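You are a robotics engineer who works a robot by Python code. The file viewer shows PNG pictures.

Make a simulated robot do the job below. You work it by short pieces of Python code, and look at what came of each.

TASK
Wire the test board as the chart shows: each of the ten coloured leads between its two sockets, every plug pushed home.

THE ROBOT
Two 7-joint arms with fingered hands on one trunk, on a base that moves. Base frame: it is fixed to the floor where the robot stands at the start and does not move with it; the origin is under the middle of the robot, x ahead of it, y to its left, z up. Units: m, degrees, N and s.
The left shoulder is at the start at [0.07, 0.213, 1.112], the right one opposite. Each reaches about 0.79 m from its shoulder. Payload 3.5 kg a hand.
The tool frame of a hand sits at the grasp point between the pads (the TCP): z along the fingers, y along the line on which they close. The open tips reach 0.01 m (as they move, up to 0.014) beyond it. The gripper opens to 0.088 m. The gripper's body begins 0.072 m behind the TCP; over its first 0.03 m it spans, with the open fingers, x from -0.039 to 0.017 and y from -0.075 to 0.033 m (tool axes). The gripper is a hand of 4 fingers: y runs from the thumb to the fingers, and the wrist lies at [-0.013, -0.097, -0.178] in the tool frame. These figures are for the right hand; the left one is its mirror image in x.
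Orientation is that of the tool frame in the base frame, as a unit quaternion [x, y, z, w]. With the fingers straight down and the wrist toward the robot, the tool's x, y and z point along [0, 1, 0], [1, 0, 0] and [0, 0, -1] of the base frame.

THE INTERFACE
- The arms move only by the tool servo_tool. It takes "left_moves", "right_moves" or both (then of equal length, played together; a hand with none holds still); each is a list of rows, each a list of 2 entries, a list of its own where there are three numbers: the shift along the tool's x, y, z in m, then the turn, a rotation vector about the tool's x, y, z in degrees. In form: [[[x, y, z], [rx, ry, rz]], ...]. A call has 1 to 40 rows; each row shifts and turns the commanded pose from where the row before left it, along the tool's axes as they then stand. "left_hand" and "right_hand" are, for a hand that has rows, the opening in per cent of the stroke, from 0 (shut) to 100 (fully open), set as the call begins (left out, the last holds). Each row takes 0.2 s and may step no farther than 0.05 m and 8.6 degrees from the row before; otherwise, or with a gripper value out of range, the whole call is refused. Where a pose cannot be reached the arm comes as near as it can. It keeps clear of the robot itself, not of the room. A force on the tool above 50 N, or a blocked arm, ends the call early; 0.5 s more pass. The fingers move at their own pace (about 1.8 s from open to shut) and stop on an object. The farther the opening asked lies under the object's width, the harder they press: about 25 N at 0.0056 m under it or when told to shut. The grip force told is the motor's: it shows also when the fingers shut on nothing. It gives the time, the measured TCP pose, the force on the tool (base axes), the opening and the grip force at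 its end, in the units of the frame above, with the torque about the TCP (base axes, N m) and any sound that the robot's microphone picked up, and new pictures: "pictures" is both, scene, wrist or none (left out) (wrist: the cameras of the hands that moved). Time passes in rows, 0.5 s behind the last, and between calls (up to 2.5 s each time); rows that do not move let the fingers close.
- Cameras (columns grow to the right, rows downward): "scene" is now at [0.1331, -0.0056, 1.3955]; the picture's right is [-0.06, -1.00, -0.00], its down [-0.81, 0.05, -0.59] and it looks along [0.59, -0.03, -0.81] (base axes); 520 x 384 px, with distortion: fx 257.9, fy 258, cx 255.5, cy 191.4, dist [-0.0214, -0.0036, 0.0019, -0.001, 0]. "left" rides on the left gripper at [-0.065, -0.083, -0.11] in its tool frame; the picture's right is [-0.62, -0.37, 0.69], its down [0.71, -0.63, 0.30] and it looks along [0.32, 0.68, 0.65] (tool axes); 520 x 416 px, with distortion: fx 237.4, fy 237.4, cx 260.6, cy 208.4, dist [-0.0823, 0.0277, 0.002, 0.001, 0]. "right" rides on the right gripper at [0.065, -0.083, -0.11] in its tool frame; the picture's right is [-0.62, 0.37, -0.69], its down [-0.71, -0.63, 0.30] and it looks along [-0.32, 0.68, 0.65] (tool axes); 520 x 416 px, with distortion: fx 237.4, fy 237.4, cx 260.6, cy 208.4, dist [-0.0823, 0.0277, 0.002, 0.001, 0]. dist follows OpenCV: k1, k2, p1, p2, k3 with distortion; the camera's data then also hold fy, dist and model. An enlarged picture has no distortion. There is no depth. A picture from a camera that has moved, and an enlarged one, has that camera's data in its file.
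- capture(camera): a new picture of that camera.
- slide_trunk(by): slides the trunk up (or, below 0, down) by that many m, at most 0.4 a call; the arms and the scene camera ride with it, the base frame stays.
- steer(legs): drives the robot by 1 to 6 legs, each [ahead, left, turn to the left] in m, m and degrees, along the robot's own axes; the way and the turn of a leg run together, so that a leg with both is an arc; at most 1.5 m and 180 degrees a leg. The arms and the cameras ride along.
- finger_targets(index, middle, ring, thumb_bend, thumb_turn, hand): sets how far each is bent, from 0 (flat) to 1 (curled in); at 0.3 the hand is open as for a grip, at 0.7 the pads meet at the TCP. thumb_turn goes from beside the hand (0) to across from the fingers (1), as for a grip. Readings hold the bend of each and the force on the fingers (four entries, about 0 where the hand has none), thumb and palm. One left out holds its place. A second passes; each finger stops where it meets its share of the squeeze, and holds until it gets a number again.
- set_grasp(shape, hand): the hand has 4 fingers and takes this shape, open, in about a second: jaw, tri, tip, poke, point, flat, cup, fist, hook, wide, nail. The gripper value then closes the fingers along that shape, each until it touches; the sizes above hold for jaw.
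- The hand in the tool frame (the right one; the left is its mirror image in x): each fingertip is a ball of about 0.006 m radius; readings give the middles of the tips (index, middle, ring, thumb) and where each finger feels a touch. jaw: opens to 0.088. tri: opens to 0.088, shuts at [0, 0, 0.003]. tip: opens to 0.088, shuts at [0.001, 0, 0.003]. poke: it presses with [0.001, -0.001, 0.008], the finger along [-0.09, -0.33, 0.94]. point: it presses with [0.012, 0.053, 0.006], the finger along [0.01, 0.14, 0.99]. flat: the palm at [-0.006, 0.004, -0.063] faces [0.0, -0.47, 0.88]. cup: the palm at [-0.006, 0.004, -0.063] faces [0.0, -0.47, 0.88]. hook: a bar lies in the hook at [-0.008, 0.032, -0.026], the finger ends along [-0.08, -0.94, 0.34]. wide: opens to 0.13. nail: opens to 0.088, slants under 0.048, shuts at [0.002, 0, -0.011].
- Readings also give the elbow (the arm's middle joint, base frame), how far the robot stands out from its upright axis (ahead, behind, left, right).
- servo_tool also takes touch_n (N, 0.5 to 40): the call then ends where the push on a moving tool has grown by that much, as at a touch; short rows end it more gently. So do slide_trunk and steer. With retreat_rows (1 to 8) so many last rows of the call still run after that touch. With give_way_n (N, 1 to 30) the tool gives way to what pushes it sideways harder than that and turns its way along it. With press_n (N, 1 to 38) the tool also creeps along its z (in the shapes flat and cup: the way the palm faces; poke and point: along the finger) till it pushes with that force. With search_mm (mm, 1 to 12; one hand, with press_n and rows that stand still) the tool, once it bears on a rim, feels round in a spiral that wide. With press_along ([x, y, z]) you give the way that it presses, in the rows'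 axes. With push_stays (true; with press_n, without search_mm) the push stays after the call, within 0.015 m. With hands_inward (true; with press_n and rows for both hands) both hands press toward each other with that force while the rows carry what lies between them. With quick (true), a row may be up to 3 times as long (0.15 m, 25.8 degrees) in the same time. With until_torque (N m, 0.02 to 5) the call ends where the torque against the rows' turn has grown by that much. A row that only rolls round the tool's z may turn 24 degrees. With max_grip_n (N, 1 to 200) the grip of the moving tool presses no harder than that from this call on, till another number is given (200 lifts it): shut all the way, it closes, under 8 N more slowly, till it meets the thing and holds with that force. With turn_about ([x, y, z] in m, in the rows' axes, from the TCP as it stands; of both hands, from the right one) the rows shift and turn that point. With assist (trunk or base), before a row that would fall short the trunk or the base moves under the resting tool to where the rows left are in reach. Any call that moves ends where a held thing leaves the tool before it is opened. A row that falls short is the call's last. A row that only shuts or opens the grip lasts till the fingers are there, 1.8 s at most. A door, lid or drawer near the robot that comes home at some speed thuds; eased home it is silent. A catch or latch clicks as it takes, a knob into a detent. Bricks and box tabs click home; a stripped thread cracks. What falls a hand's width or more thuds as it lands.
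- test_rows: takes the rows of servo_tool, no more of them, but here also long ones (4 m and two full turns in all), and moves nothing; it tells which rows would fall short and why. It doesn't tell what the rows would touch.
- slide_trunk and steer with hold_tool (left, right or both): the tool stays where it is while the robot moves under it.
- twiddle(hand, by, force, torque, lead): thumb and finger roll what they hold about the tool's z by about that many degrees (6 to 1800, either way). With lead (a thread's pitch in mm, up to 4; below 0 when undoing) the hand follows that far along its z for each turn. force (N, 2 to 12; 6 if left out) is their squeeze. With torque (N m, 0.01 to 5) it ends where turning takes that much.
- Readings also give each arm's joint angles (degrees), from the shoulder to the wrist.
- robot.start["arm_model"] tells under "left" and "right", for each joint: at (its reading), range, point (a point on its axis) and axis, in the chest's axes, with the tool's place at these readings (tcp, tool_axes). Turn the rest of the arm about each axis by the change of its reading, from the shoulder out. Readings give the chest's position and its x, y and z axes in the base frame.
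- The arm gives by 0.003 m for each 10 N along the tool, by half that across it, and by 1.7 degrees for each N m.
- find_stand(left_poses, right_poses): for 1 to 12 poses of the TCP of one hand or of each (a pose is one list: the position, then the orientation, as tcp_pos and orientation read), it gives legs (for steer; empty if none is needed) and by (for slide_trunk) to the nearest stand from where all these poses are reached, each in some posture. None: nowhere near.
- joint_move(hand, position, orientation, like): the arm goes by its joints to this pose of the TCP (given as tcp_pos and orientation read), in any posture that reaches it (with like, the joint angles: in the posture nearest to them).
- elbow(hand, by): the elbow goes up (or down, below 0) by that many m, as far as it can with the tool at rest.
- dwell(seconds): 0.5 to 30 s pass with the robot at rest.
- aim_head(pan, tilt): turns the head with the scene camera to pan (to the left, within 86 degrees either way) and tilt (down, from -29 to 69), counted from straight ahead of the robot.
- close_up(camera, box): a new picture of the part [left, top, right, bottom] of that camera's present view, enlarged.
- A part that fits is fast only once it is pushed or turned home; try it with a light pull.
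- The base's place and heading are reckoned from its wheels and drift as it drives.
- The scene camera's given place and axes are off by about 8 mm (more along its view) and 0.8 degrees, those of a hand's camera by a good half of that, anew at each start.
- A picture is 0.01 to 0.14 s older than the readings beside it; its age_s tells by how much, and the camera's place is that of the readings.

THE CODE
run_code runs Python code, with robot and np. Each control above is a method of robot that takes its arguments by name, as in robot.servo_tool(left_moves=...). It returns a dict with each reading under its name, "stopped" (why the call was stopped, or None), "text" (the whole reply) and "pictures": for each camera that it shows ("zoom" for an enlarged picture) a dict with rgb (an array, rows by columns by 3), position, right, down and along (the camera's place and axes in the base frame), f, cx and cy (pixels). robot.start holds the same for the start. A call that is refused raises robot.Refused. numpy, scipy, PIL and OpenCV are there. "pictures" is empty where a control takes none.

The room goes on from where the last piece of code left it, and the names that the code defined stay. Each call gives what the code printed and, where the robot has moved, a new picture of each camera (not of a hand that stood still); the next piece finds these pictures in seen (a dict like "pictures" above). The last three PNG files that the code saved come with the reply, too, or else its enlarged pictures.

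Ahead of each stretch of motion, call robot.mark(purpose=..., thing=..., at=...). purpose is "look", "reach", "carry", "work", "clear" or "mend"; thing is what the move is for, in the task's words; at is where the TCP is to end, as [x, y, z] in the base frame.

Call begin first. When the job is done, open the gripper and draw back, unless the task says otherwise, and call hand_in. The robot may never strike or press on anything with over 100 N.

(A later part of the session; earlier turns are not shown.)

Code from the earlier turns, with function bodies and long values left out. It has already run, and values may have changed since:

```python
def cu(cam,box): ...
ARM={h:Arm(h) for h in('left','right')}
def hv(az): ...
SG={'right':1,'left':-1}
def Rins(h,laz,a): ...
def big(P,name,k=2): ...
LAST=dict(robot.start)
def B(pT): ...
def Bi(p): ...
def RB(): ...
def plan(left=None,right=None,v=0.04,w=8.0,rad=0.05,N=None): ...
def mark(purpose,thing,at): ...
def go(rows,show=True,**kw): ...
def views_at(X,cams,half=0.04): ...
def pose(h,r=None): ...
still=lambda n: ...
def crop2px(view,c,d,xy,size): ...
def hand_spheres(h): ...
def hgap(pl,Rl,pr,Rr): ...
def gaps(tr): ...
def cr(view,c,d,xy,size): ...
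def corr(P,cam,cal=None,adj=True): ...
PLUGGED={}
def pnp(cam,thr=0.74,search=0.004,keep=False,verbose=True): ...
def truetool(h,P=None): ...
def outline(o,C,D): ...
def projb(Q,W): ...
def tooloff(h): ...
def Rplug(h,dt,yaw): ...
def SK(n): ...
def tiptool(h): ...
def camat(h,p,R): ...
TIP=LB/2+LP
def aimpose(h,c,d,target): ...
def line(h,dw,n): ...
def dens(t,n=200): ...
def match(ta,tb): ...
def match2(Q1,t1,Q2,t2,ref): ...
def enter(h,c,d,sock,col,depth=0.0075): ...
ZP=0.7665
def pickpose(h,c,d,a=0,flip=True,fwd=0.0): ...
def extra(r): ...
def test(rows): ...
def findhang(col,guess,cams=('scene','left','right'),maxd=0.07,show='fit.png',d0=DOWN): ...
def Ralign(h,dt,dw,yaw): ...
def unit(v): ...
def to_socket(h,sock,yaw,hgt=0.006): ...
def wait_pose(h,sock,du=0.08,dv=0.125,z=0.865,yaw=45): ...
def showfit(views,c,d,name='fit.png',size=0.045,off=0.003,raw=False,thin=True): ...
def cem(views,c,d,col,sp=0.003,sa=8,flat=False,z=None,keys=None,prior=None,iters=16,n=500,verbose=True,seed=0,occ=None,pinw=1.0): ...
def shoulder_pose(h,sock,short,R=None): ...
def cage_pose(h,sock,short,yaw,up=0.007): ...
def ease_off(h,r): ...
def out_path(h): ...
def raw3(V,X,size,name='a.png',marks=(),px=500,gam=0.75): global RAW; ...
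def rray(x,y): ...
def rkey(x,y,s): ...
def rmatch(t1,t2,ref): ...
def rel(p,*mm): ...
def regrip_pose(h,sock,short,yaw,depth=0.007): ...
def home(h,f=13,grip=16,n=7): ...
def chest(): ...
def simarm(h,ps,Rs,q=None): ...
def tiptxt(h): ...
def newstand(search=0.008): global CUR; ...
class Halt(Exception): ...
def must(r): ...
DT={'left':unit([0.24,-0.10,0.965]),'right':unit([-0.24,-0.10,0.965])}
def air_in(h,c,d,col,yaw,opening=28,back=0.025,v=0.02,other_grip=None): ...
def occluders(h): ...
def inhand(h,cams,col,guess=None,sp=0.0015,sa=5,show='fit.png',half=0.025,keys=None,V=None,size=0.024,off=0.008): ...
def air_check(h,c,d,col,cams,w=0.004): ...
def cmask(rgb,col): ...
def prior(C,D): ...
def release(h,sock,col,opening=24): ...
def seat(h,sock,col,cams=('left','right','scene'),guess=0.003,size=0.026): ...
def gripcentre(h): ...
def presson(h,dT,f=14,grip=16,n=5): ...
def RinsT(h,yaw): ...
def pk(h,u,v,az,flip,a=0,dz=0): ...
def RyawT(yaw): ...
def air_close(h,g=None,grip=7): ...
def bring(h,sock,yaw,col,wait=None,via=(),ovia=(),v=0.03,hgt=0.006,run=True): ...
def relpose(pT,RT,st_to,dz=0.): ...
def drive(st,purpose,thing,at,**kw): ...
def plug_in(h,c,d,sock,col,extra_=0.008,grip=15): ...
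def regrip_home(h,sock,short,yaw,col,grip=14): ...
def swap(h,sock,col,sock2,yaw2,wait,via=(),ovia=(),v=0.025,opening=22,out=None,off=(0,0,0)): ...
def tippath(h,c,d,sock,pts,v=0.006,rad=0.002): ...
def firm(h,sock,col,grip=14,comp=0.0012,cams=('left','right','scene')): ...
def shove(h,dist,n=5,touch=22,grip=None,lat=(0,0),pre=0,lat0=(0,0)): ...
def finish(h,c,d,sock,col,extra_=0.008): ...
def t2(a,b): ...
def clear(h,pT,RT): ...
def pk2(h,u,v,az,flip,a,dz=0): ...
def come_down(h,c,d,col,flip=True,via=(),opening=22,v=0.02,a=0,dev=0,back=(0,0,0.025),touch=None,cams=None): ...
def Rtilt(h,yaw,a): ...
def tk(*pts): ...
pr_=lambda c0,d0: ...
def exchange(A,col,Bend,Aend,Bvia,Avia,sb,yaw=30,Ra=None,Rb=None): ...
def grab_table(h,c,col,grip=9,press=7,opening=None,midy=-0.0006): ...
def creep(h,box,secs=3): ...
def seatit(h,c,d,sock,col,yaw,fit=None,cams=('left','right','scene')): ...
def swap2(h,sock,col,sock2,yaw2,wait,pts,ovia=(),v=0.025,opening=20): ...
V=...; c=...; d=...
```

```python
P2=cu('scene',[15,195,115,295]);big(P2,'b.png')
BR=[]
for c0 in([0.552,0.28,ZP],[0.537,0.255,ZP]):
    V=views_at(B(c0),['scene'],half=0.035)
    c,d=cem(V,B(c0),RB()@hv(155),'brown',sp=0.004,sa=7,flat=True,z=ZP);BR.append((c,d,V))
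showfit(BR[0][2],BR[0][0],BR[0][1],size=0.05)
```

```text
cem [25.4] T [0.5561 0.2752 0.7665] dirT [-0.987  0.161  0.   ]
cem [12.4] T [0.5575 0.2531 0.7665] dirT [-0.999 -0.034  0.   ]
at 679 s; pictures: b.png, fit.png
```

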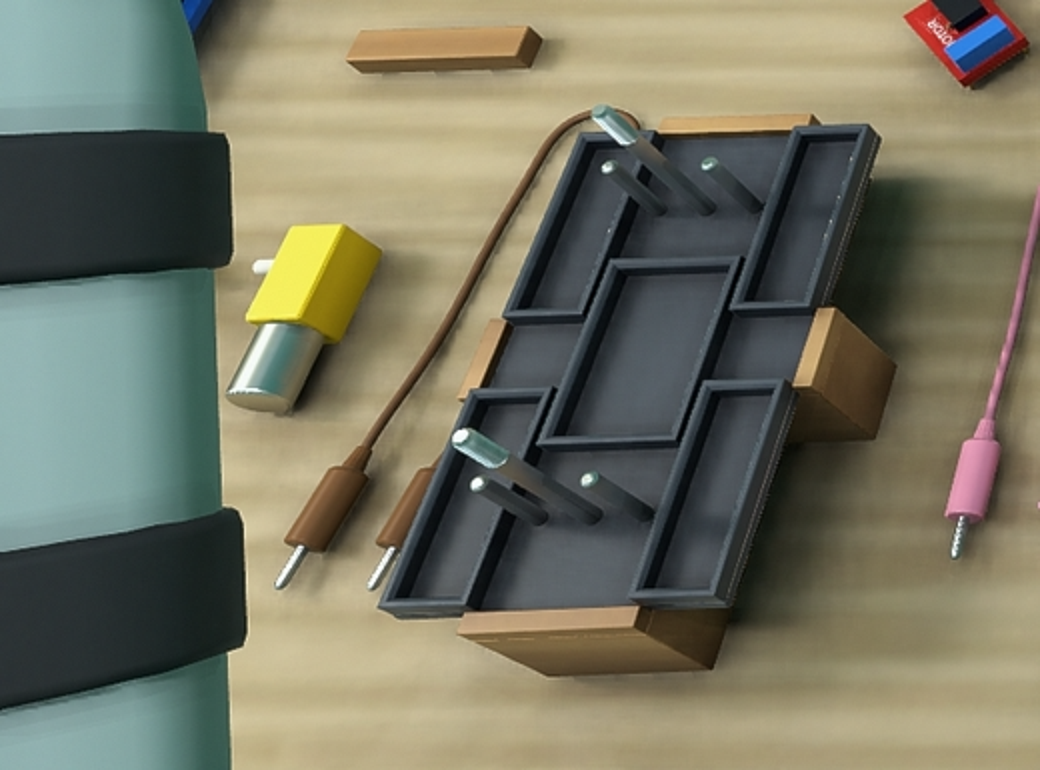

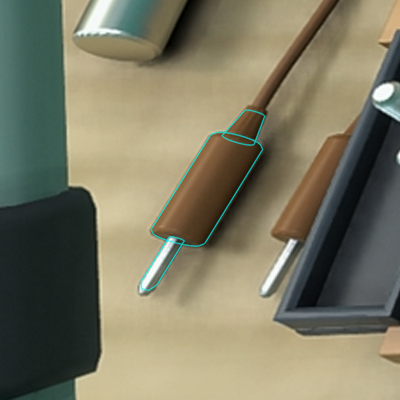

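```python
release('right','F','purple')
c,d=BR[0][:2];pg,Rg=pickpose('left',c,d,flip=True)
p,R=pose('right');sbR=(B([0.665,-0.555,0.925]),RB()@Rins('right',-60,76))
hov=pg+RB()@np.array([0,0.008,0.075])
rows,tr=plan(left=[(B([0.68,-0.12,0.95]),RyawT(-60)),(B([0.58,0.24,0.945]),Rg),(hov,Rg)],right=[(p+[0,0,0.03],R),(p+RB()@np.array([-0.005,-0.02,0.085]),R),sbR],v=0.045,rad=0.05)
for k in rows: rows[k]=still(2)+rows[k]
print(len(rows['left_moves']),gaps(tr).min());assert test(rows)
mark('reach','brown lead',hov)
must(go(rows,right_hand=20))
BR2=[]
for c0,d0 in((c,d),(B([0.555,0.251,ZP]),d)):
    V=views_at(c0,['left'],half=0.035)
    c1,d1=cem(V,c0,d0,'brown',sp=0.002,sa=4,flat=True,z=ZP,occ=occluders('left'));BR2.append((c1,d1,V))
showfit(BR2[0][2],BR2[0][0],BR2[0][1],size=0.045);showfit(BR2[1][2],BR2[1][0],BR2[1][1],'b.png',size=0.045)
e=BR2[1][0]-BR2[0][0];print('along',e@BR2[0][1],'lateral',np.linalg.norm(np.cross(e,BR2[0][1])))
```

```text
eased F [-1.4, 0.0, -1.1]
20 0.12310023319311048
TEST: every row is in reach
left T [0.5564 0.2829 0.8424] F [0.1, -0.9, -0.5] w 0.0168 gf 0.0 q [124.4, 56.4, -15.0, 58.4, -23.5, -82.8, -129.4] elb [0.39 0.21 1.17]
right T [ 0.6657 -0.556   0.9261] F [0.1, 0.3, 1.2] w 0.0173 gf 0.2 q [140.4, 18.6, -31.4, 101.5, -49.6, -19.9, -35.6] elb [ 0.44 -0.57  1.3 ]
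cem [28.2] T [0.5549 0.2764 0.7665] dirT [-0.987  0.158  0.   ]
cem [28.3] T [0.5532 0.2468 0.7665] dirT [-0.987  0.163  0.   ]
along -0.003004276974778491 lateral 0.029532981540358695
at 686 s; pictures: scene, right, left, fit.png, b.png
```

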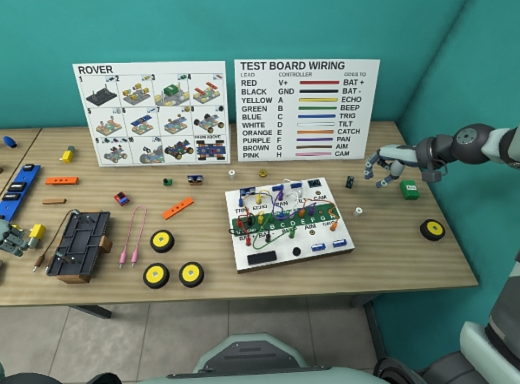

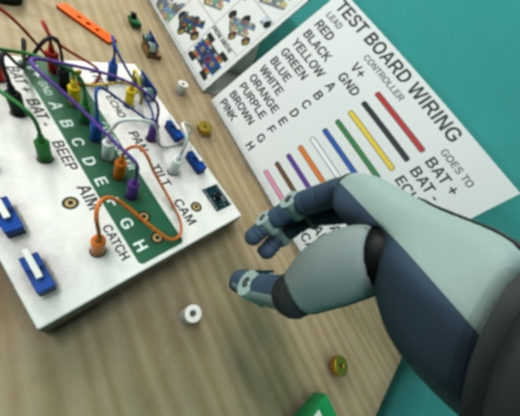

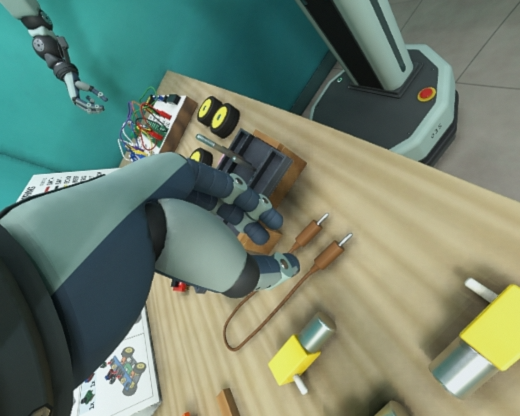

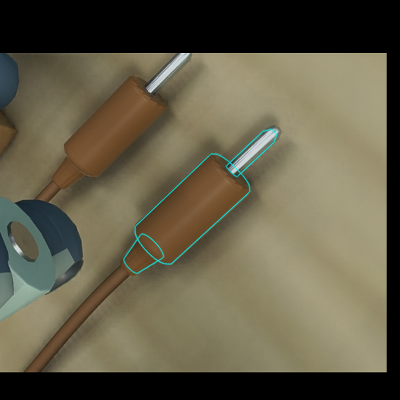

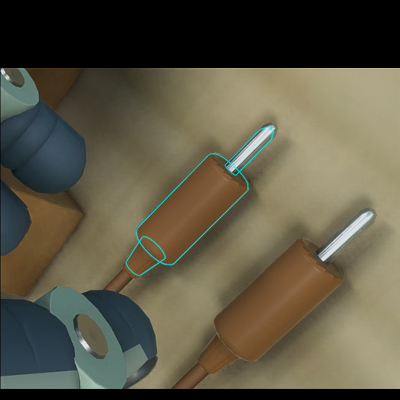

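```python
print(ARM['left'].lim)
c,d=come_down('left',BR2[0][0],BR2[0][1],'brown',cams=['left'])
```

```text
[[ -66.  170.]
 [ -23.  147.]
 [-147.  147.]
 [   2.  144.]
 [ -84.   84.]
 [-115.  115.]
 [-172.  172.]]
TEST: every row is in reach
clear {'chart': 0.291, 'wall': 1.082, 'table': 0.027}
left T [0.5554 0.2758 0.7858] F [0.1, 0.0, -0.2] w 0.0162 gf 0.0 q [110.3, 58.0, -4.9, 54.6, -23.4, -78.9, -131.0] elb [0.4  0.22 1.13]
right T [ 0.6656 -0.5559  0.9261] F [-0.8, -0.4, 0.8] w 0.0173 gf 0.1 q [140.4, 18.6, -31.4, 101.6, -49.6, -19.9, -35.6] elb [ 0.44 -0.57  1.3 ]
cem [17.2] T [0.5548 0.2767 0.7665] dirT [-0.991  0.132  0.   ]
shift mm [-0.1  0.3  0. ] in tool [-0.4 -0.6 18.2] [-1.    0.02 -0.  ] [[-0.3, 13.9, 3.0], [-0.3, -14.2, 1.9]]
at 689 s; pictures: scene, left, fit.png
```

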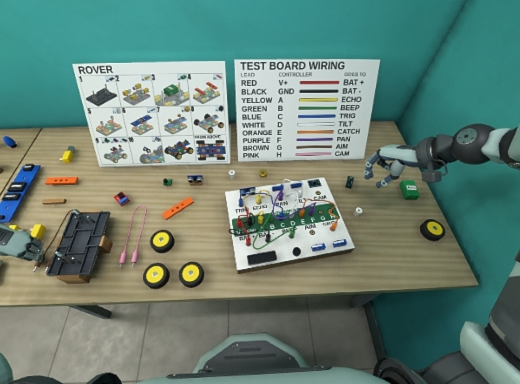

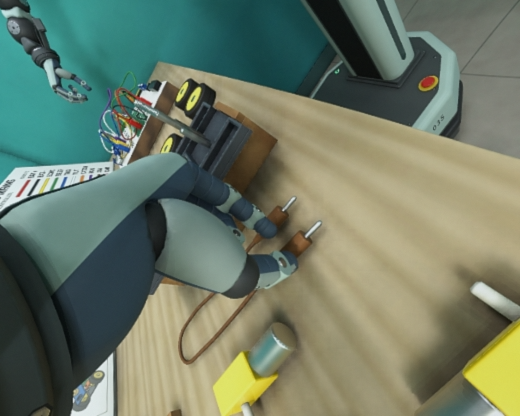

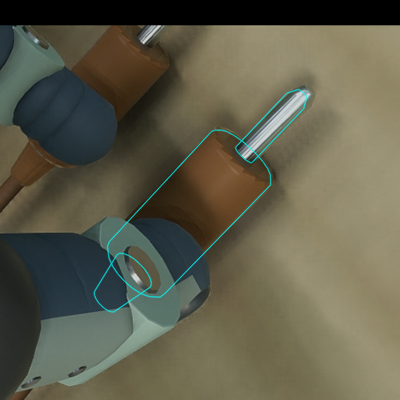

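```python
grab_table('left',c,'brown',press=3.5,grip=7)
p,R=pose('left')
top=B([0.555,0.25,1.19]);Rt=RyawT(-90)
rows,tr=plan(left=[(p+[0,0,0.03],R),(B([0.552,0.275,1.08]),R),(top,Rt)],v=0.035,rad=0.04)
rows['left_moves']=still(2)+rows['left_moves']
assert test(rows)
mark('carry','brown lead',top)
must(go(rows));print(tiptxt('left'),LAST['left_finger forces'],LAST['left_touch'])
```

```text
down F [0.2, 0.3, 3.0] [1.3, 0.0, 0.0, 0.1, 1.5, 0.1] ball z 0.7662 [[-0.2, 15.4, 3.0], [0.1, -16.3, 2.5]]
shut w 0.0029 F [0.4, -1.0, 4.5] [5.4, 0.0, 0.0, 0.0, 1.4, 0.0] [[0.0, 11.5, 4.5], [-0.1, -10.9, 3.8]] [[-0.0023, 0.0129, 0.0093], None, None, [-0.0004, -0.0061, 0.0043]]
TEST: every row is in reach
left T [0.559  0.2487 1.189 ] F [-0.3, -0.7, 0.3] w 0.0023 gf 6.3 q [162.4, 40.4, -15.0, 48.9, 1.4, -115.6, -117.2] elb [0.34 0.16 1.31]
right T [ 0.6662 -0.5559  0.9248] F [0.7, 0.2, 0.2] w 0.0173 gf 0.1 q [140.3, 18.6, -31.3, 101.5, -49.6, -19.9, -35.6] elb [ 0.44 -0.57  1.3 ]
[[-0.6, 9.0, 4.1], [0.2, -10.0, 3.1]] [7.6, 0.0, 0.1, 0.1, 7.8, 0.1] [[-0.0011, 0.0046, 0.0051], None, None, [0.0003, -0.0064, 0.0037]]
at 696 s; pictures: scene, left
```

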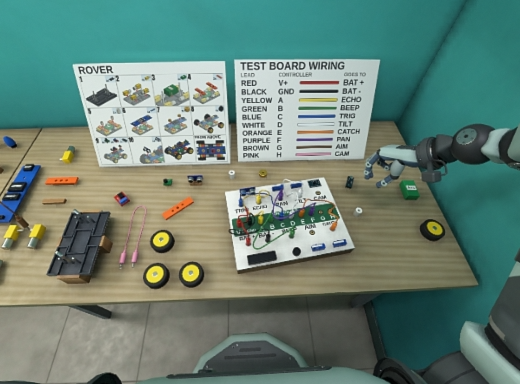

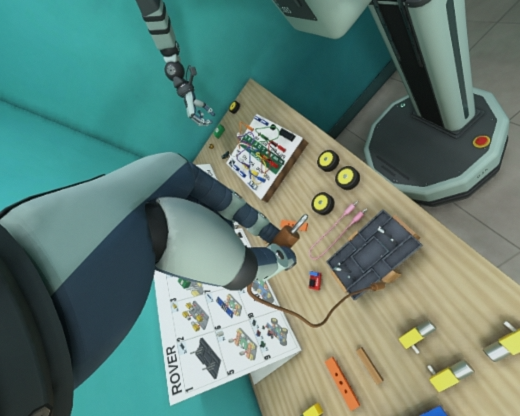

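```python
A_=B([0.61,-0.47,1.195])
rows,tr=plan(left=[(B([0.62,0.05,1.205]),RyawT(-75)),(B([0.635,-0.28,1.205]),RyawT(-72)),(A_,RyawT(-76))],v=0.04,rad=0.1)
print(len(rows['left_moves']),gaps(tr).min());assert test(rows) and gaps(tr).min()>0.02
mark('carry','brown lead',A_)
must(go(rows,max_grip_n=4.5));print(tiptxt('left'),LAST['left_finger forces'],LAST['left_touch'])
```

```text
22 0.13795271457824376
TEST: left hand would fall short: row 21, 22 (row 21: the arm would meet the robot's body; short by 0.006 m and 0.0 degrees; the last pose is in reach with the trunk moved by 0.05 m; with assist the robot looks for a place from which the rows are in reach)
Traceback (most recent call last):
  File "code284", line 3, in <module>
    print(len(rows['left_moves']),gaps(tr).min());assert test(rows) and gaps(tr).min()>0.02
                                                         ^^^^^^^^^^^^^^^^^^^^^^^^^^^^^^^^^^
AssertionError
at 699 s; pictures: scene
```

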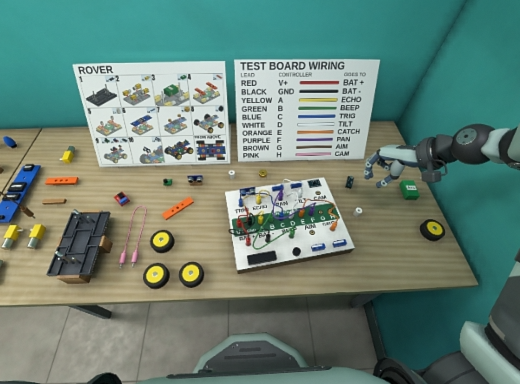

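```python
A_=B([0.605,-0.44,1.188])
rows,tr=plan(left=[(B([0.62,0.05,1.205]),RyawT(-75)),(B([0.635,-0.28,1.20]),RyawT(-75)),(A_,RyawT(-82))],v=0.04,rad=0.1)
print(len(rows['left_moves']),gaps(tr).min());assert test(rows) and gaps(tr).min()>0.02
mark('carry','brown lead',A_)
must(go(rows,max_grip_n=4.5));print(tiptxt('left'),LAST['left_finger forces'],LAST['left_touch'])
```

```text
21 0.14929102672435826
TEST: every row is in reach
left T [ 0.6008 -0.4399  1.2   ] F [0.3, 0.4, 0.6] w 0.0041 gf 4.8 q [144.4, -8.4, 67.2, 60.0, 23.0, -58.7, -51.3] elb [ 0.43 -0.11  1.33]
right T [ 0.6648 -0.5571  0.9258] F [0.2, 0.2, -0.5] w 0.0173 gf 0.0 q [140.5, 18.5, -31.4, 101.7, -49.6, -19.8, -35.6] elb [ 0.44 -0.58  1.3 ]
[[0.4, 8.4, 4.5], [-1.1, -9.9, 2.2]] [5.1, 0.0, 0.0, 0.0, 5.1, 0.0] [[-0.0013, 0.0061, 0.0046], None, None, [-0.0016, -0.0061, 0.0029]]
at 704 s; pictures: scene, left
```

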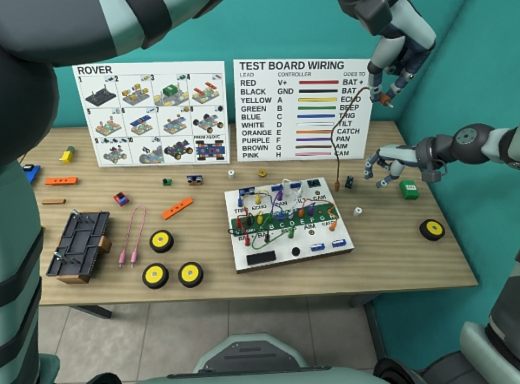

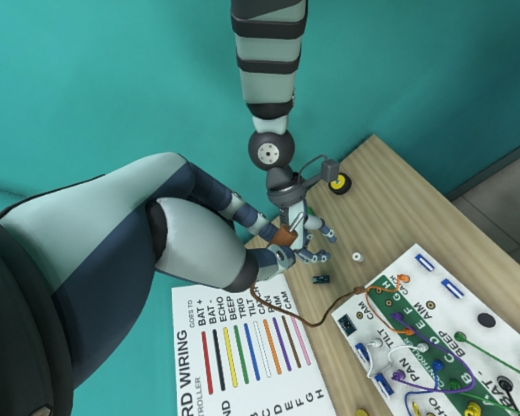

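```python
c,d,V=findhang('brown',B([0.665,-0.435,0.905]))
X=B([0.655,-0.445,0.80]);V2=views_at(X,['scene','left','right'],half=0.09)
raw3(V2,X,0.085,'a.png',px=640,gam=0.9,marks=[SK(k) for k in('G','H','AIM','CAM')])
```

```text
blob [ 0.651  -0.4451  0.9026] miss [11.9 16.5 28.1]
cem [9.9, 9.8, 12.4] T [ 0.6631 -0.4445  0.905 ] dirT [-0.068 -0.043 -0.997]
at 706 s; pictures: fit.png, a.png
```

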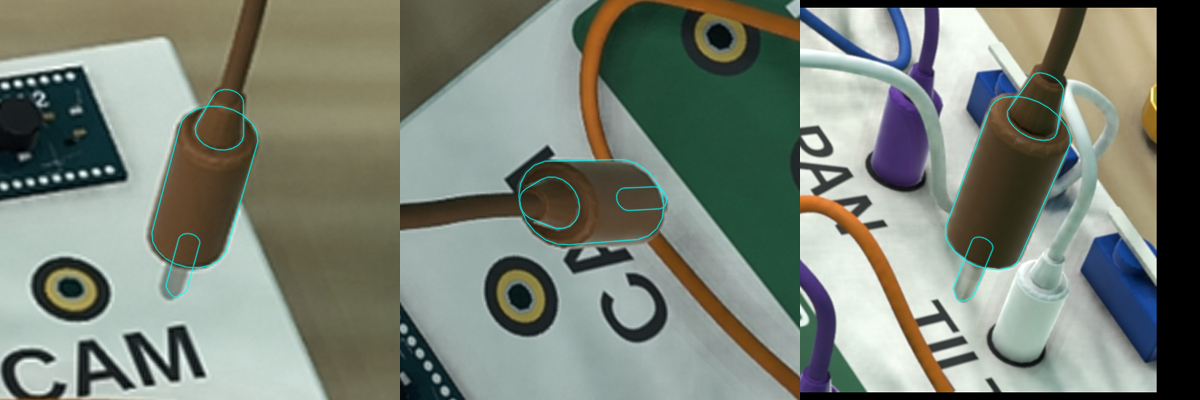

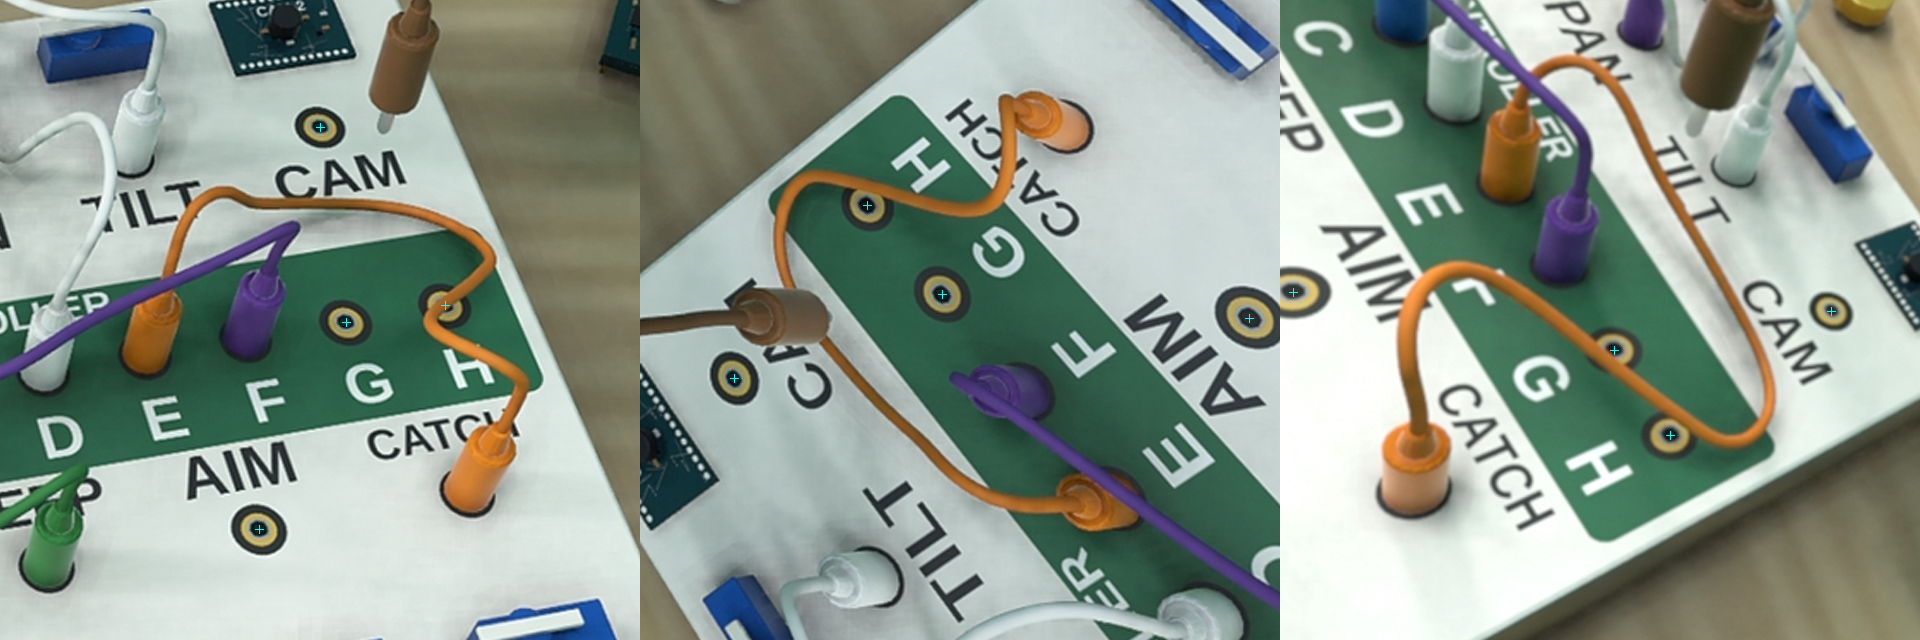

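```python
Rg=air_in('right',c,d,'brown',30)
c,d,g=air_check('right',c,d,'brown',['left','right'])
```

```text
rows 9 gap 0.102
TEST: every row is in reach
cem [11.8, 14.9] T [ 0.6641 -0.4399  0.9038] dirT [-0.068 -0.043 -0.997]
moved mm [-0.3  4.7 -1.2] grip point in tool mm [2.2 2.6 4.2] d [-0.301  -0.1008  0.9483] tips [[6.7, 17.8, 3.5], [-7.1, 17.5, 3.1], [0.2, -19.3, 3.9]]
at 709 s; pictures: scene, right, fit.png
```

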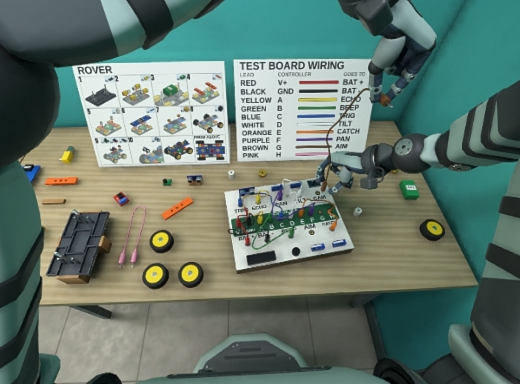

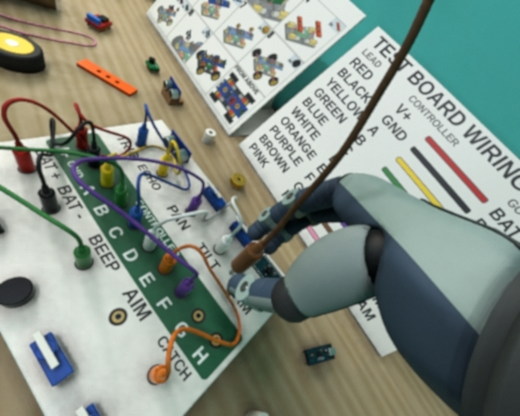

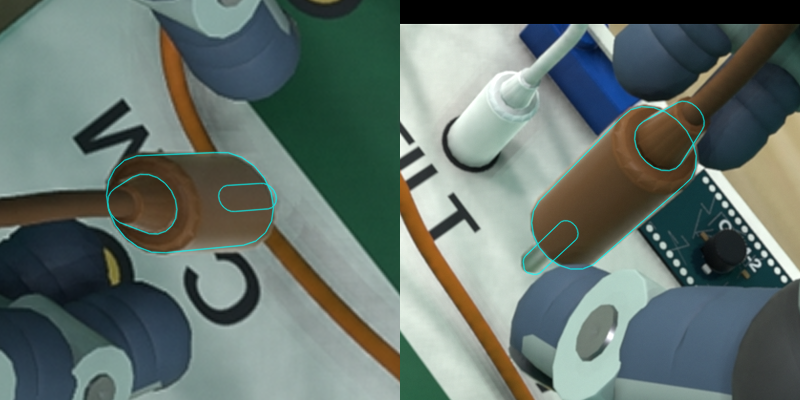

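```python
mark('reach','brown lead',pose('right')[0])
air_close('right',g,grip=6)
print(gripcentre('right'))
```

```text
shut w 0.0042 4.8 [3.0, 2.5, 0.0, 0.0, 5.1, 0.1] [[7.3, 8.6, 4.1], [-7.7, 9.6, 2.9], [0.1, -9.2, 3.2]]
(array([-0.0007,  0.0015,  0.0034]), np.float64(0.010667509364438013))
at 711 s; pictures: scene, right
```

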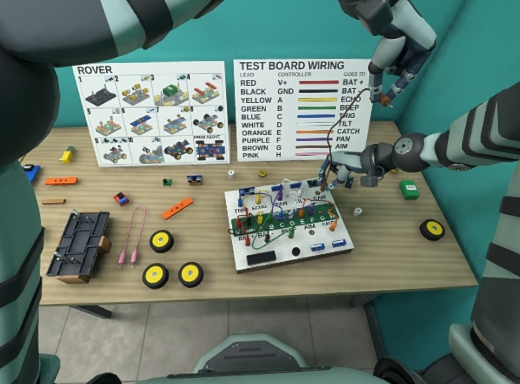

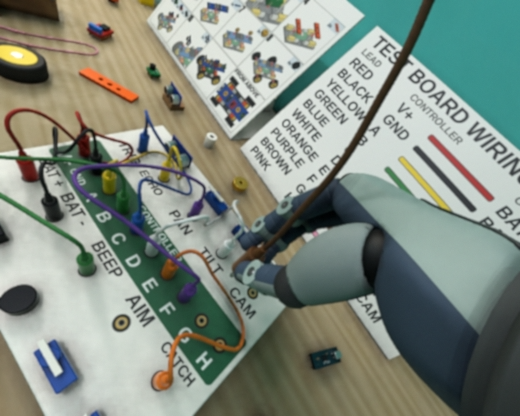

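```python
exchange('left','brown',[0.66,-0.475,1.128],[0.605,-0.36,1.0],[0.68,-0.49,0.985],[0.60,-0.33,1.10],[0.665,-0.35,0.94],Ra=RyawT(-82),Rb=Rplug('right',DT['right'],30))
```

```text
gap 0.086 dist [0.29 0.27 0.24 0.22 0.2  0.18 0.17 0.16 0.15 0.16 0.18 0.18]
TEST: every row is in reach
right [[7.7, 7.5, 3.5], [-7.8, 9.1, 3.6], [-0.3, -7.8, 2.2]] 6.4
TEST: every row is in reach
left T [ 0.6639 -0.35    0.9412] F [-0.1, 0.3, 0.5] w 0.081 gf 0.1 q [121.7, 7.9, 61.4, 100.0, 33.8, 2.2, -18.1] elb [ 0.5  -0.02  1.25]
right T [ 0.6595 -0.4742  1.1265] F [-0.3, -0.8, -0.8] w 0.0055 gf 6.1 q [166.8, 10.3, -25.2, 102.1, -51.8, -34.1, -10.5] elb [ 0.34 -0.53  1.38]
right [[6.6, 8.2, 2.9], [-7.8, 9.1, 3.6], [-0.7, -9.1, 2.0]]
at 719 s; pictures: scene, right, left
```

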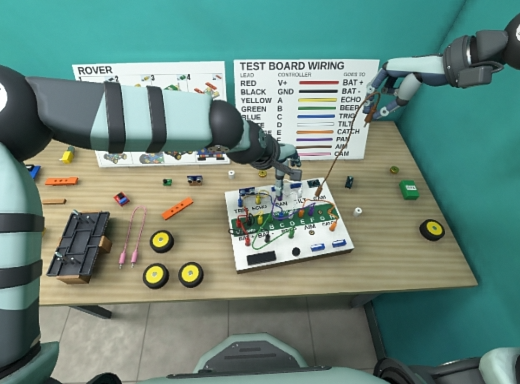

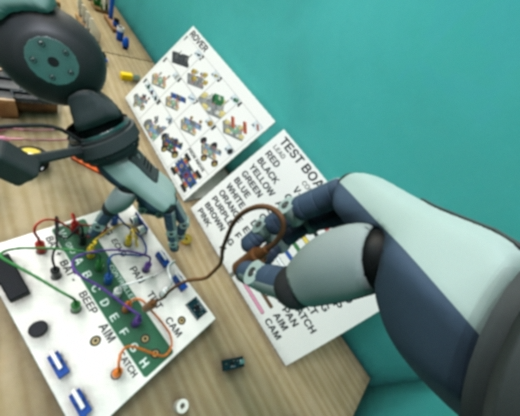

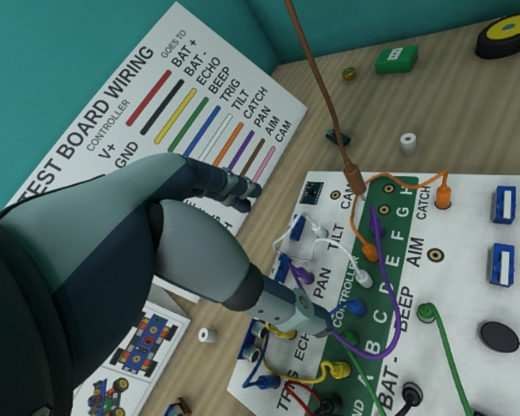

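```python
c,d,V=findhang('brown',B([0.66,-0.445,0.905]),maxd=0.05)
```

```text
no blob right
blob [ 0.6561 -0.4271  0.8968] miss [0.5 0.5]
cem [15.0, 17.0] T [ 0.6569 -0.4284  0.8938] dirT [-0.145  0.147 -0.978]
at 719 s; pictures: fit.png
```

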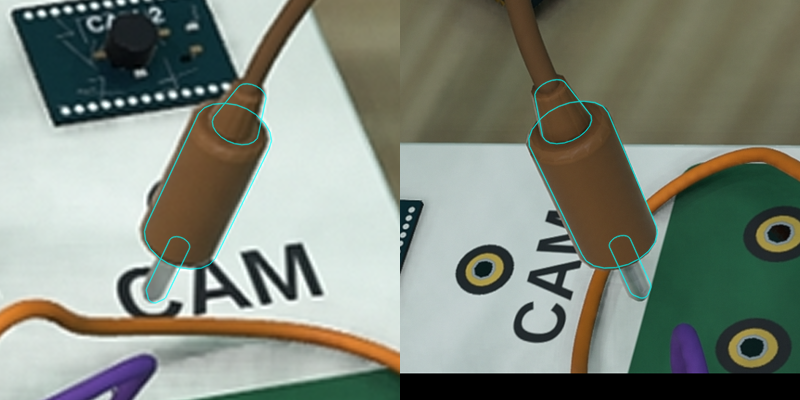

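```python
air_in('left',c,d,'brown',-30)
c,d,g=air_check('left',c,d,'brown',['left','right','scene'])
```

```text
rows 8 gap 0.086
TEST: every row is in reach
cem [8.4, 10.1, 1.6] T [ 0.6577 -0.4294  0.8935] dirT [-0.146  0.122 -0.982]
moved mm [ 1.  -0.7 -0.3] grip point in tool mm [-0.9  1.   2.7] d [ 0.2685 -0.0928  0.9588] tips [[-7.1, 18.4, 3.3], [6.8, 18.0, 3.1], [-0.2, -19.5, 1.7]]
at 721 s; pictures: scene, left, fit.png
```

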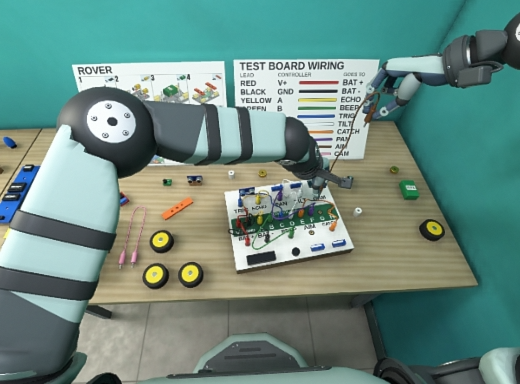

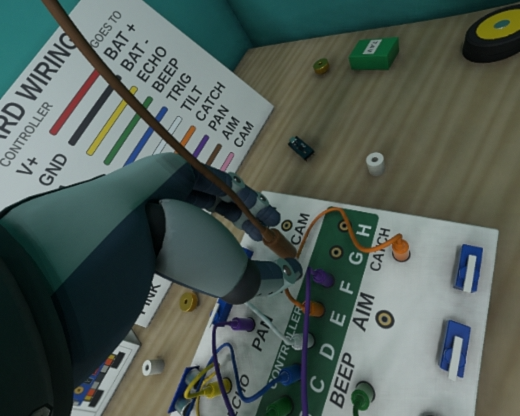

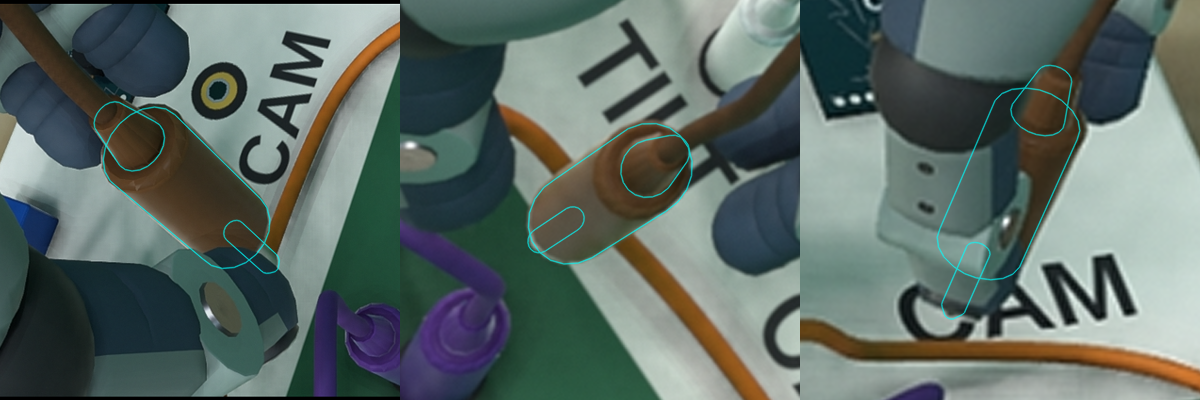

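```python
air_close('left',g,grip=6)
print(gripcentre('left'))
for s in ['AIM','G','H','CAM','F','E','CATCH','BEEP']: print(s,np.round(Bi(SK(s)),4))
```

```text
shut w 0.0051 4.3 [2.2, 0.7, 0.0, 0.0, 2.6, 0.0] [[-7.6, 7.3, 4.3], [6.4, 5.2, 2.6], [0.2, -13.2, 2.1]]
(array([-0.0018, -0.0022,  0.003 ]), np.float64(0.011075049000673796))
AIM [ 0.5968 -0.4192  0.7965]
G [ 0.6562 -0.4528  0.7965]
H [ 0.6603 -0.4805  0.7965]
CAM [ 0.7195 -0.4576  0.7965]
F [ 0.6521 -0.4251  0.7966]
E [ 0.648  -0.3975  0.7965]
CATCH [ 0.6049 -0.4745  0.7965]
BEEP [ 0.5886 -0.364   0.7965]
at 723 s; pictures: scene, left
```

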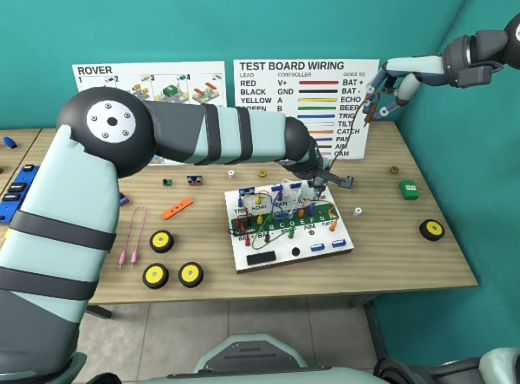

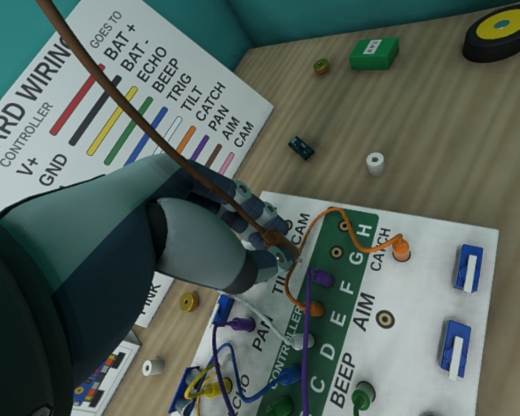

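```python
c,d,V=inhand('left',['left','right','scene'],'brown')
print(tiptxt('left'),LAST['left_finger forces'],gripcentre('left'))
```

```text
cem [9.4, 13.1, 6.2] T [ 0.6561 -0.4294  0.8938] dirT [-0.173  0.068 -0.983]
left in hand c [-0.0006 -0.001   0.0068] d [ 0.2105 -0.0916  0.9733] tip [ 0.0047 -0.0033  0.0314] depth from rear mm 9.0
[[-7.6, 7.3, 4.3], [6.4, 5.2, 2.6], [0.2, -13.2, 2.1]] [2.2, 0.7, 0.0, 0.0, 2.6, 0.0] (array([-0.0018, -0.0022,  0.003 ]), np.float64(0.011075049000673796))
at 723 s; pictures: fit.png
```

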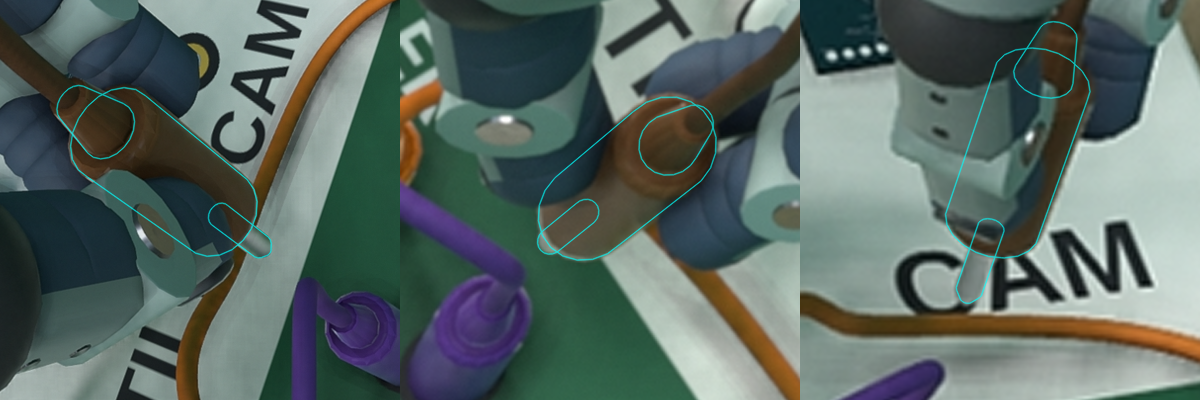

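```python
c2,d2,V2=inhand('right',['right','scene'],'brown',show='fit.png')
W=wait_pose('left','G',du=-0.025,dv=0.135,z=0.92)
rows,tr=bring('right','G',25,'brown',wait=W,via=[[0.655,-0.47,1.02]],ovia=[[0.645,-0.37,0.92]],run=False)
print(np.round([Bi(p) for p in tr['right'][0]],3));print(np.round([Bi(p) for p in tr['left'][0]],3))
```

```text
cem [18.7, 13.8] T [ 0.6605 -0.4716  1.118 ] dirT [-0.029  0.056 -0.998]
right in hand c [-0.0014  0.0007  0.0078] d [-0.2377 -0.0977  0.9664] tip [-0.0075 -0.0018  0.0322] depth from rear mm 8.0
13 gap 0.052 dist [0.23, 0.21, 0.19, 0.16, 0.14, 0.12, 0.1, 0.1, 0.11, 0.13, 0.15, 0.16, 0.16]
TEST: every row is in reach
[[ 0.659 -0.474  1.122]
 [ 0.659 -0.474  1.107]
 [ 0.658 -0.473  1.083]
 [ 0.656 -0.471  1.054]
 [ 0.655 -0.47   1.025]
 [ 0.655 -0.467  0.995]
 [ 0.655 -0.464  0.966]
 [ 0.655 -0.461  0.937]
 [ 0.655 -0.458  0.908]
 [ 0.655 -0.455  0.879]
 [ 0.655 -0.454  0.855]
 [ 0.655 -0.454  0.841]
 [ 0.655 -0.454  0.836]]
[[ 0.658 -0.427  0.901]
 [ 0.657 -0.422  0.903]
 [ 0.655 -0.414  0.906]
 [ 0.653 -0.404  0.909]
 [ 0.651 -0.394  0.912]
 [ 0.648 -0.384  0.915]
 [ 0.645 -0.373  0.918]
 [ 0.642 -0.36   0.919]
 [ 0.639 -0.348  0.92 ]
 [ 0.636 -0.336  0.92 ]
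 [ 0.633 -0.326  0.92 ]
 [ 0.632 -0.32   0.92 ]
 [ 0.631 -0.318  0.92 ]]
at 723 s; pictures: scene, fit.png
```

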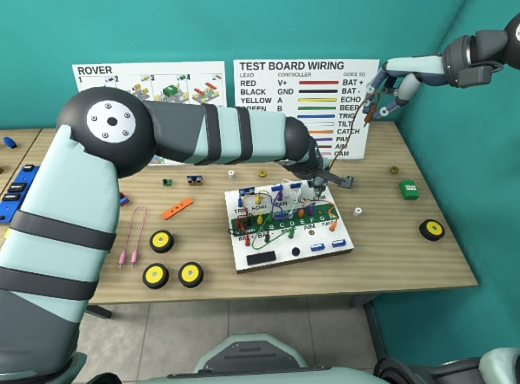

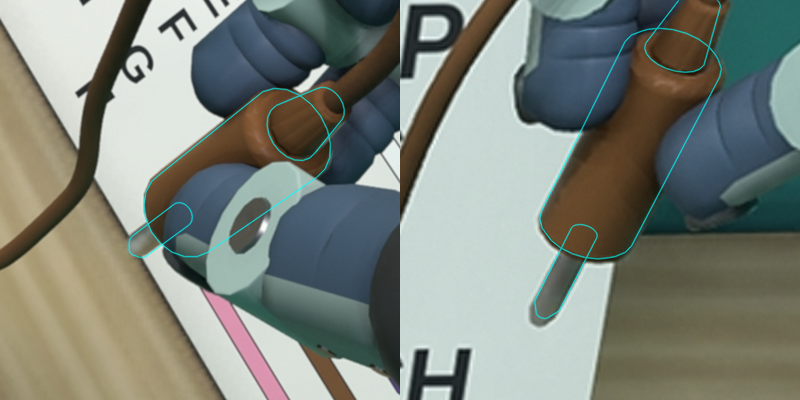

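```python
bring('right','G',25,'brown',wait=W,via=[[0.655,-0.47,1.02]],ovia=[[0.645,-0.37,0.92]])
c,d,V=inhand('right',['left','right','scene'],'brown')
raw3(V,c+d*(TIP-0.006),0.02,'a.png',marks=[c+d*TIP,SK('G')])
print('tip-sock',np.round(RB().T@(c+d*TIP-SK('G'))*1000,1))
```

```text
13 gap 0.052 dist [0.23, 0.21, 0.19, 0.16, 0.14, 0.12, 0.1, 0.1, 0.11, 0.13, 0.15, 0.16, 0.16]
TEST: every row is in reach
left T [ 0.6314 -0.3176  0.9201] F [-0.2, 0.2, -0.4] w 0.002 gf 6.1 q [121.0, 17.2, 56.1, 111.9, 21.8, 6.8, -35.5] elb [0.5  0.03 1.24]
right T [ 0.6543 -0.454   0.8356] F [-0.5, -0.4, -0.3] w 0.0049 gf 6.5 q [128.2, 12.4, -18.8, 116.3, -45.8, 12.1, -40.6] elb [ 0.49 -0.54  1.26]
[[-9.0, 6.5, 4.1], [6.4, 5.2, 2.6], [-0.1, -11.0, 2.7]] [[6.6, 8.2, 2.9], [-7.8, 9.1, 3.6], [-1.1, -8.1, 2.3]]
cem [13.2, 15.1, 7.6] T [ 0.6569 -0.4514  0.8269] dirT [ 0.047  0.027 -0.999]
right in hand c [-0.0017  0.001   0.0081] d [-0.2327 -0.0429  0.9716] tip [-0.0075 -0.0001  0.0326] depth from rear mm 7.7
tip-sock [1.9 2.2 5.1]
at 726 s; pictures: scene, right, left, fit.png, a.png
```

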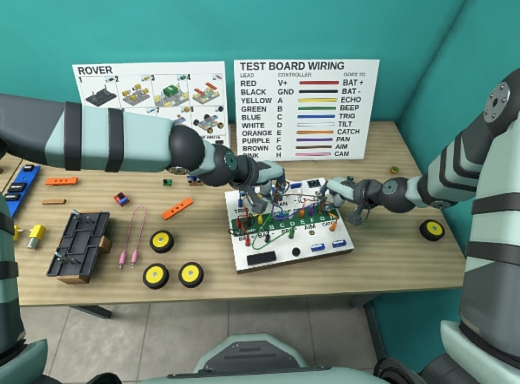

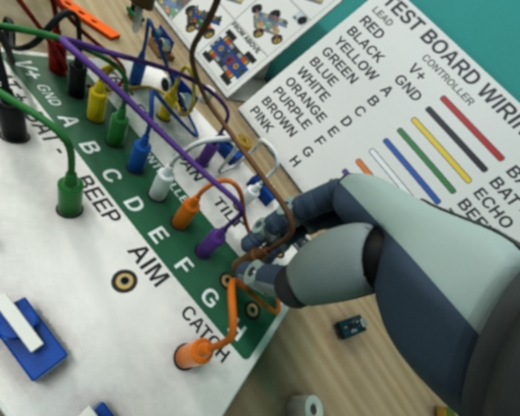

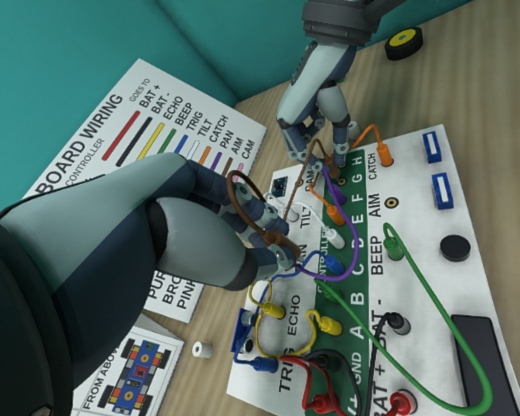

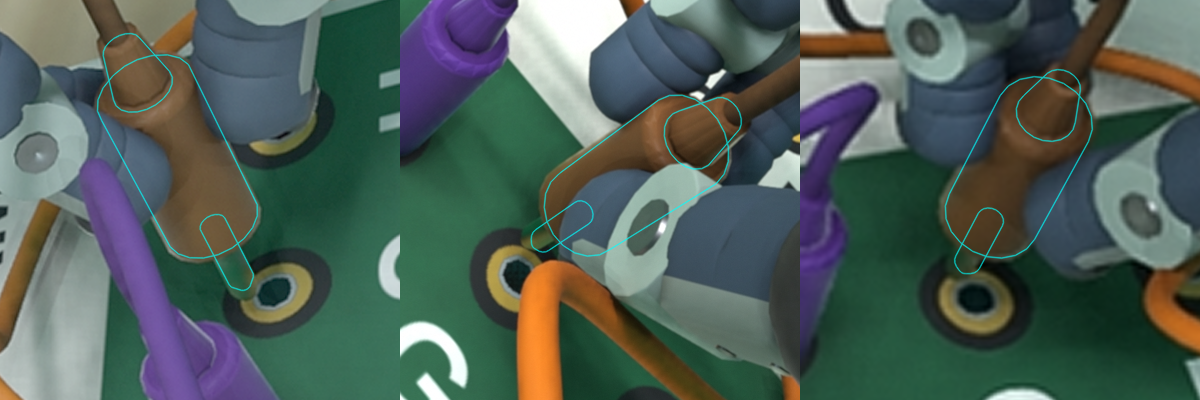

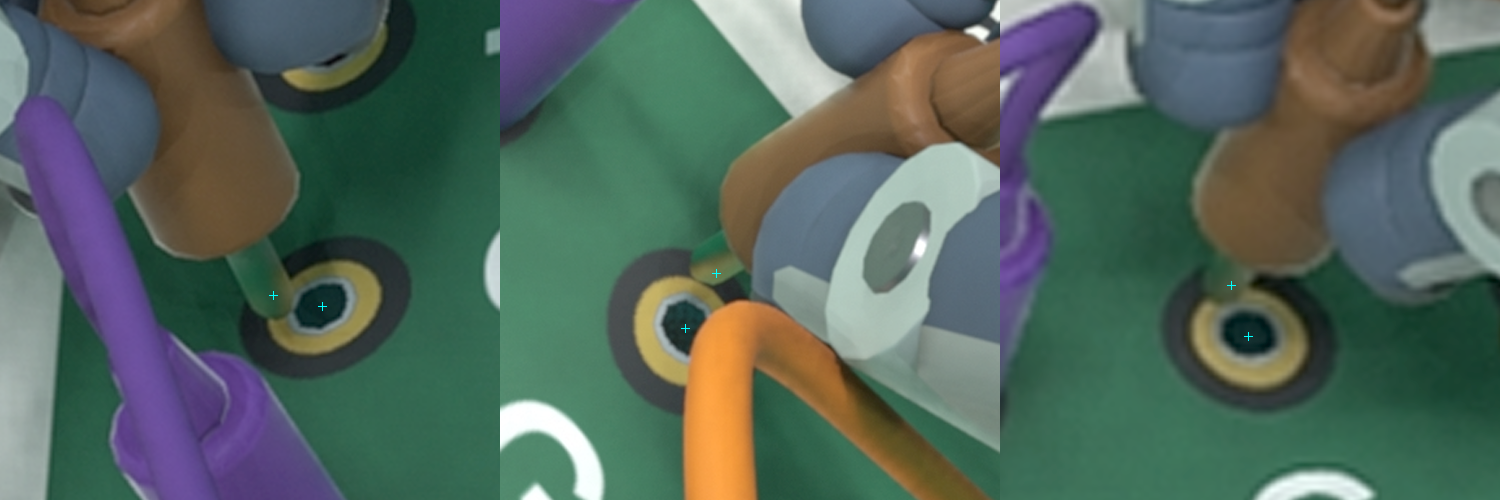

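```python
c,d,V=inhand('right',None,'brown',V=V,keys=[rkey(277,305,TIP),rkey(708,273,TIP),rkey(1224,290,TIP)],sp=0.0008,sa=2,show=None)
print('tip-sock',np.round(RB().T@(c+d*TIP-SK('G'))*1000,1))
ok=seatit('right',c,d,'G','brown',25);print(ok)
```

```text
cem [11.3, 14.4, 7.2] T [ 0.657  -0.4514  0.8266] dirT [ 0.031  0.044 -0.999]
right in hand c [-0.0018  0.0011  0.0084] d [-0.2111 -0.0498  0.9762] tip [-0.0071 -0.0002  0.0331] depth from rear mm 7.4
tip-sock [1.6 2.6 4.7]
rows 7 tip depth mm 6.0 F [1.1, -0.4, 2.5]
firm [[8.4, 6.8, 3.5], [-8.0, 10.4, 3.0], [0.1, -5.2, 2.3]] [5.9, 10.2, 0.0, 0.0, 11.8, 0.0] F [ 1.4 -0.2  2.8]
cem [8.2, 8.2, 5.8] T [ 0.6574 -0.4523  0.8159] dirT [-0.062 -0.045 -0.997]
short mm 6.6 lean deg 4.4
>> heard: snap
moved [ -0.8  -2.  -10.7] F [-0.2 -1.6 12.5] [[7.6, 6.7, 3.2], [-8.3, 11.3, 4.1], [-0.5, -5.5, 1.7]] [7.4, 11.7, 0.0, 0.0, 14.5, 0.1]
snap True
True
at 731 s; pictures: scene, right, fit.png
```

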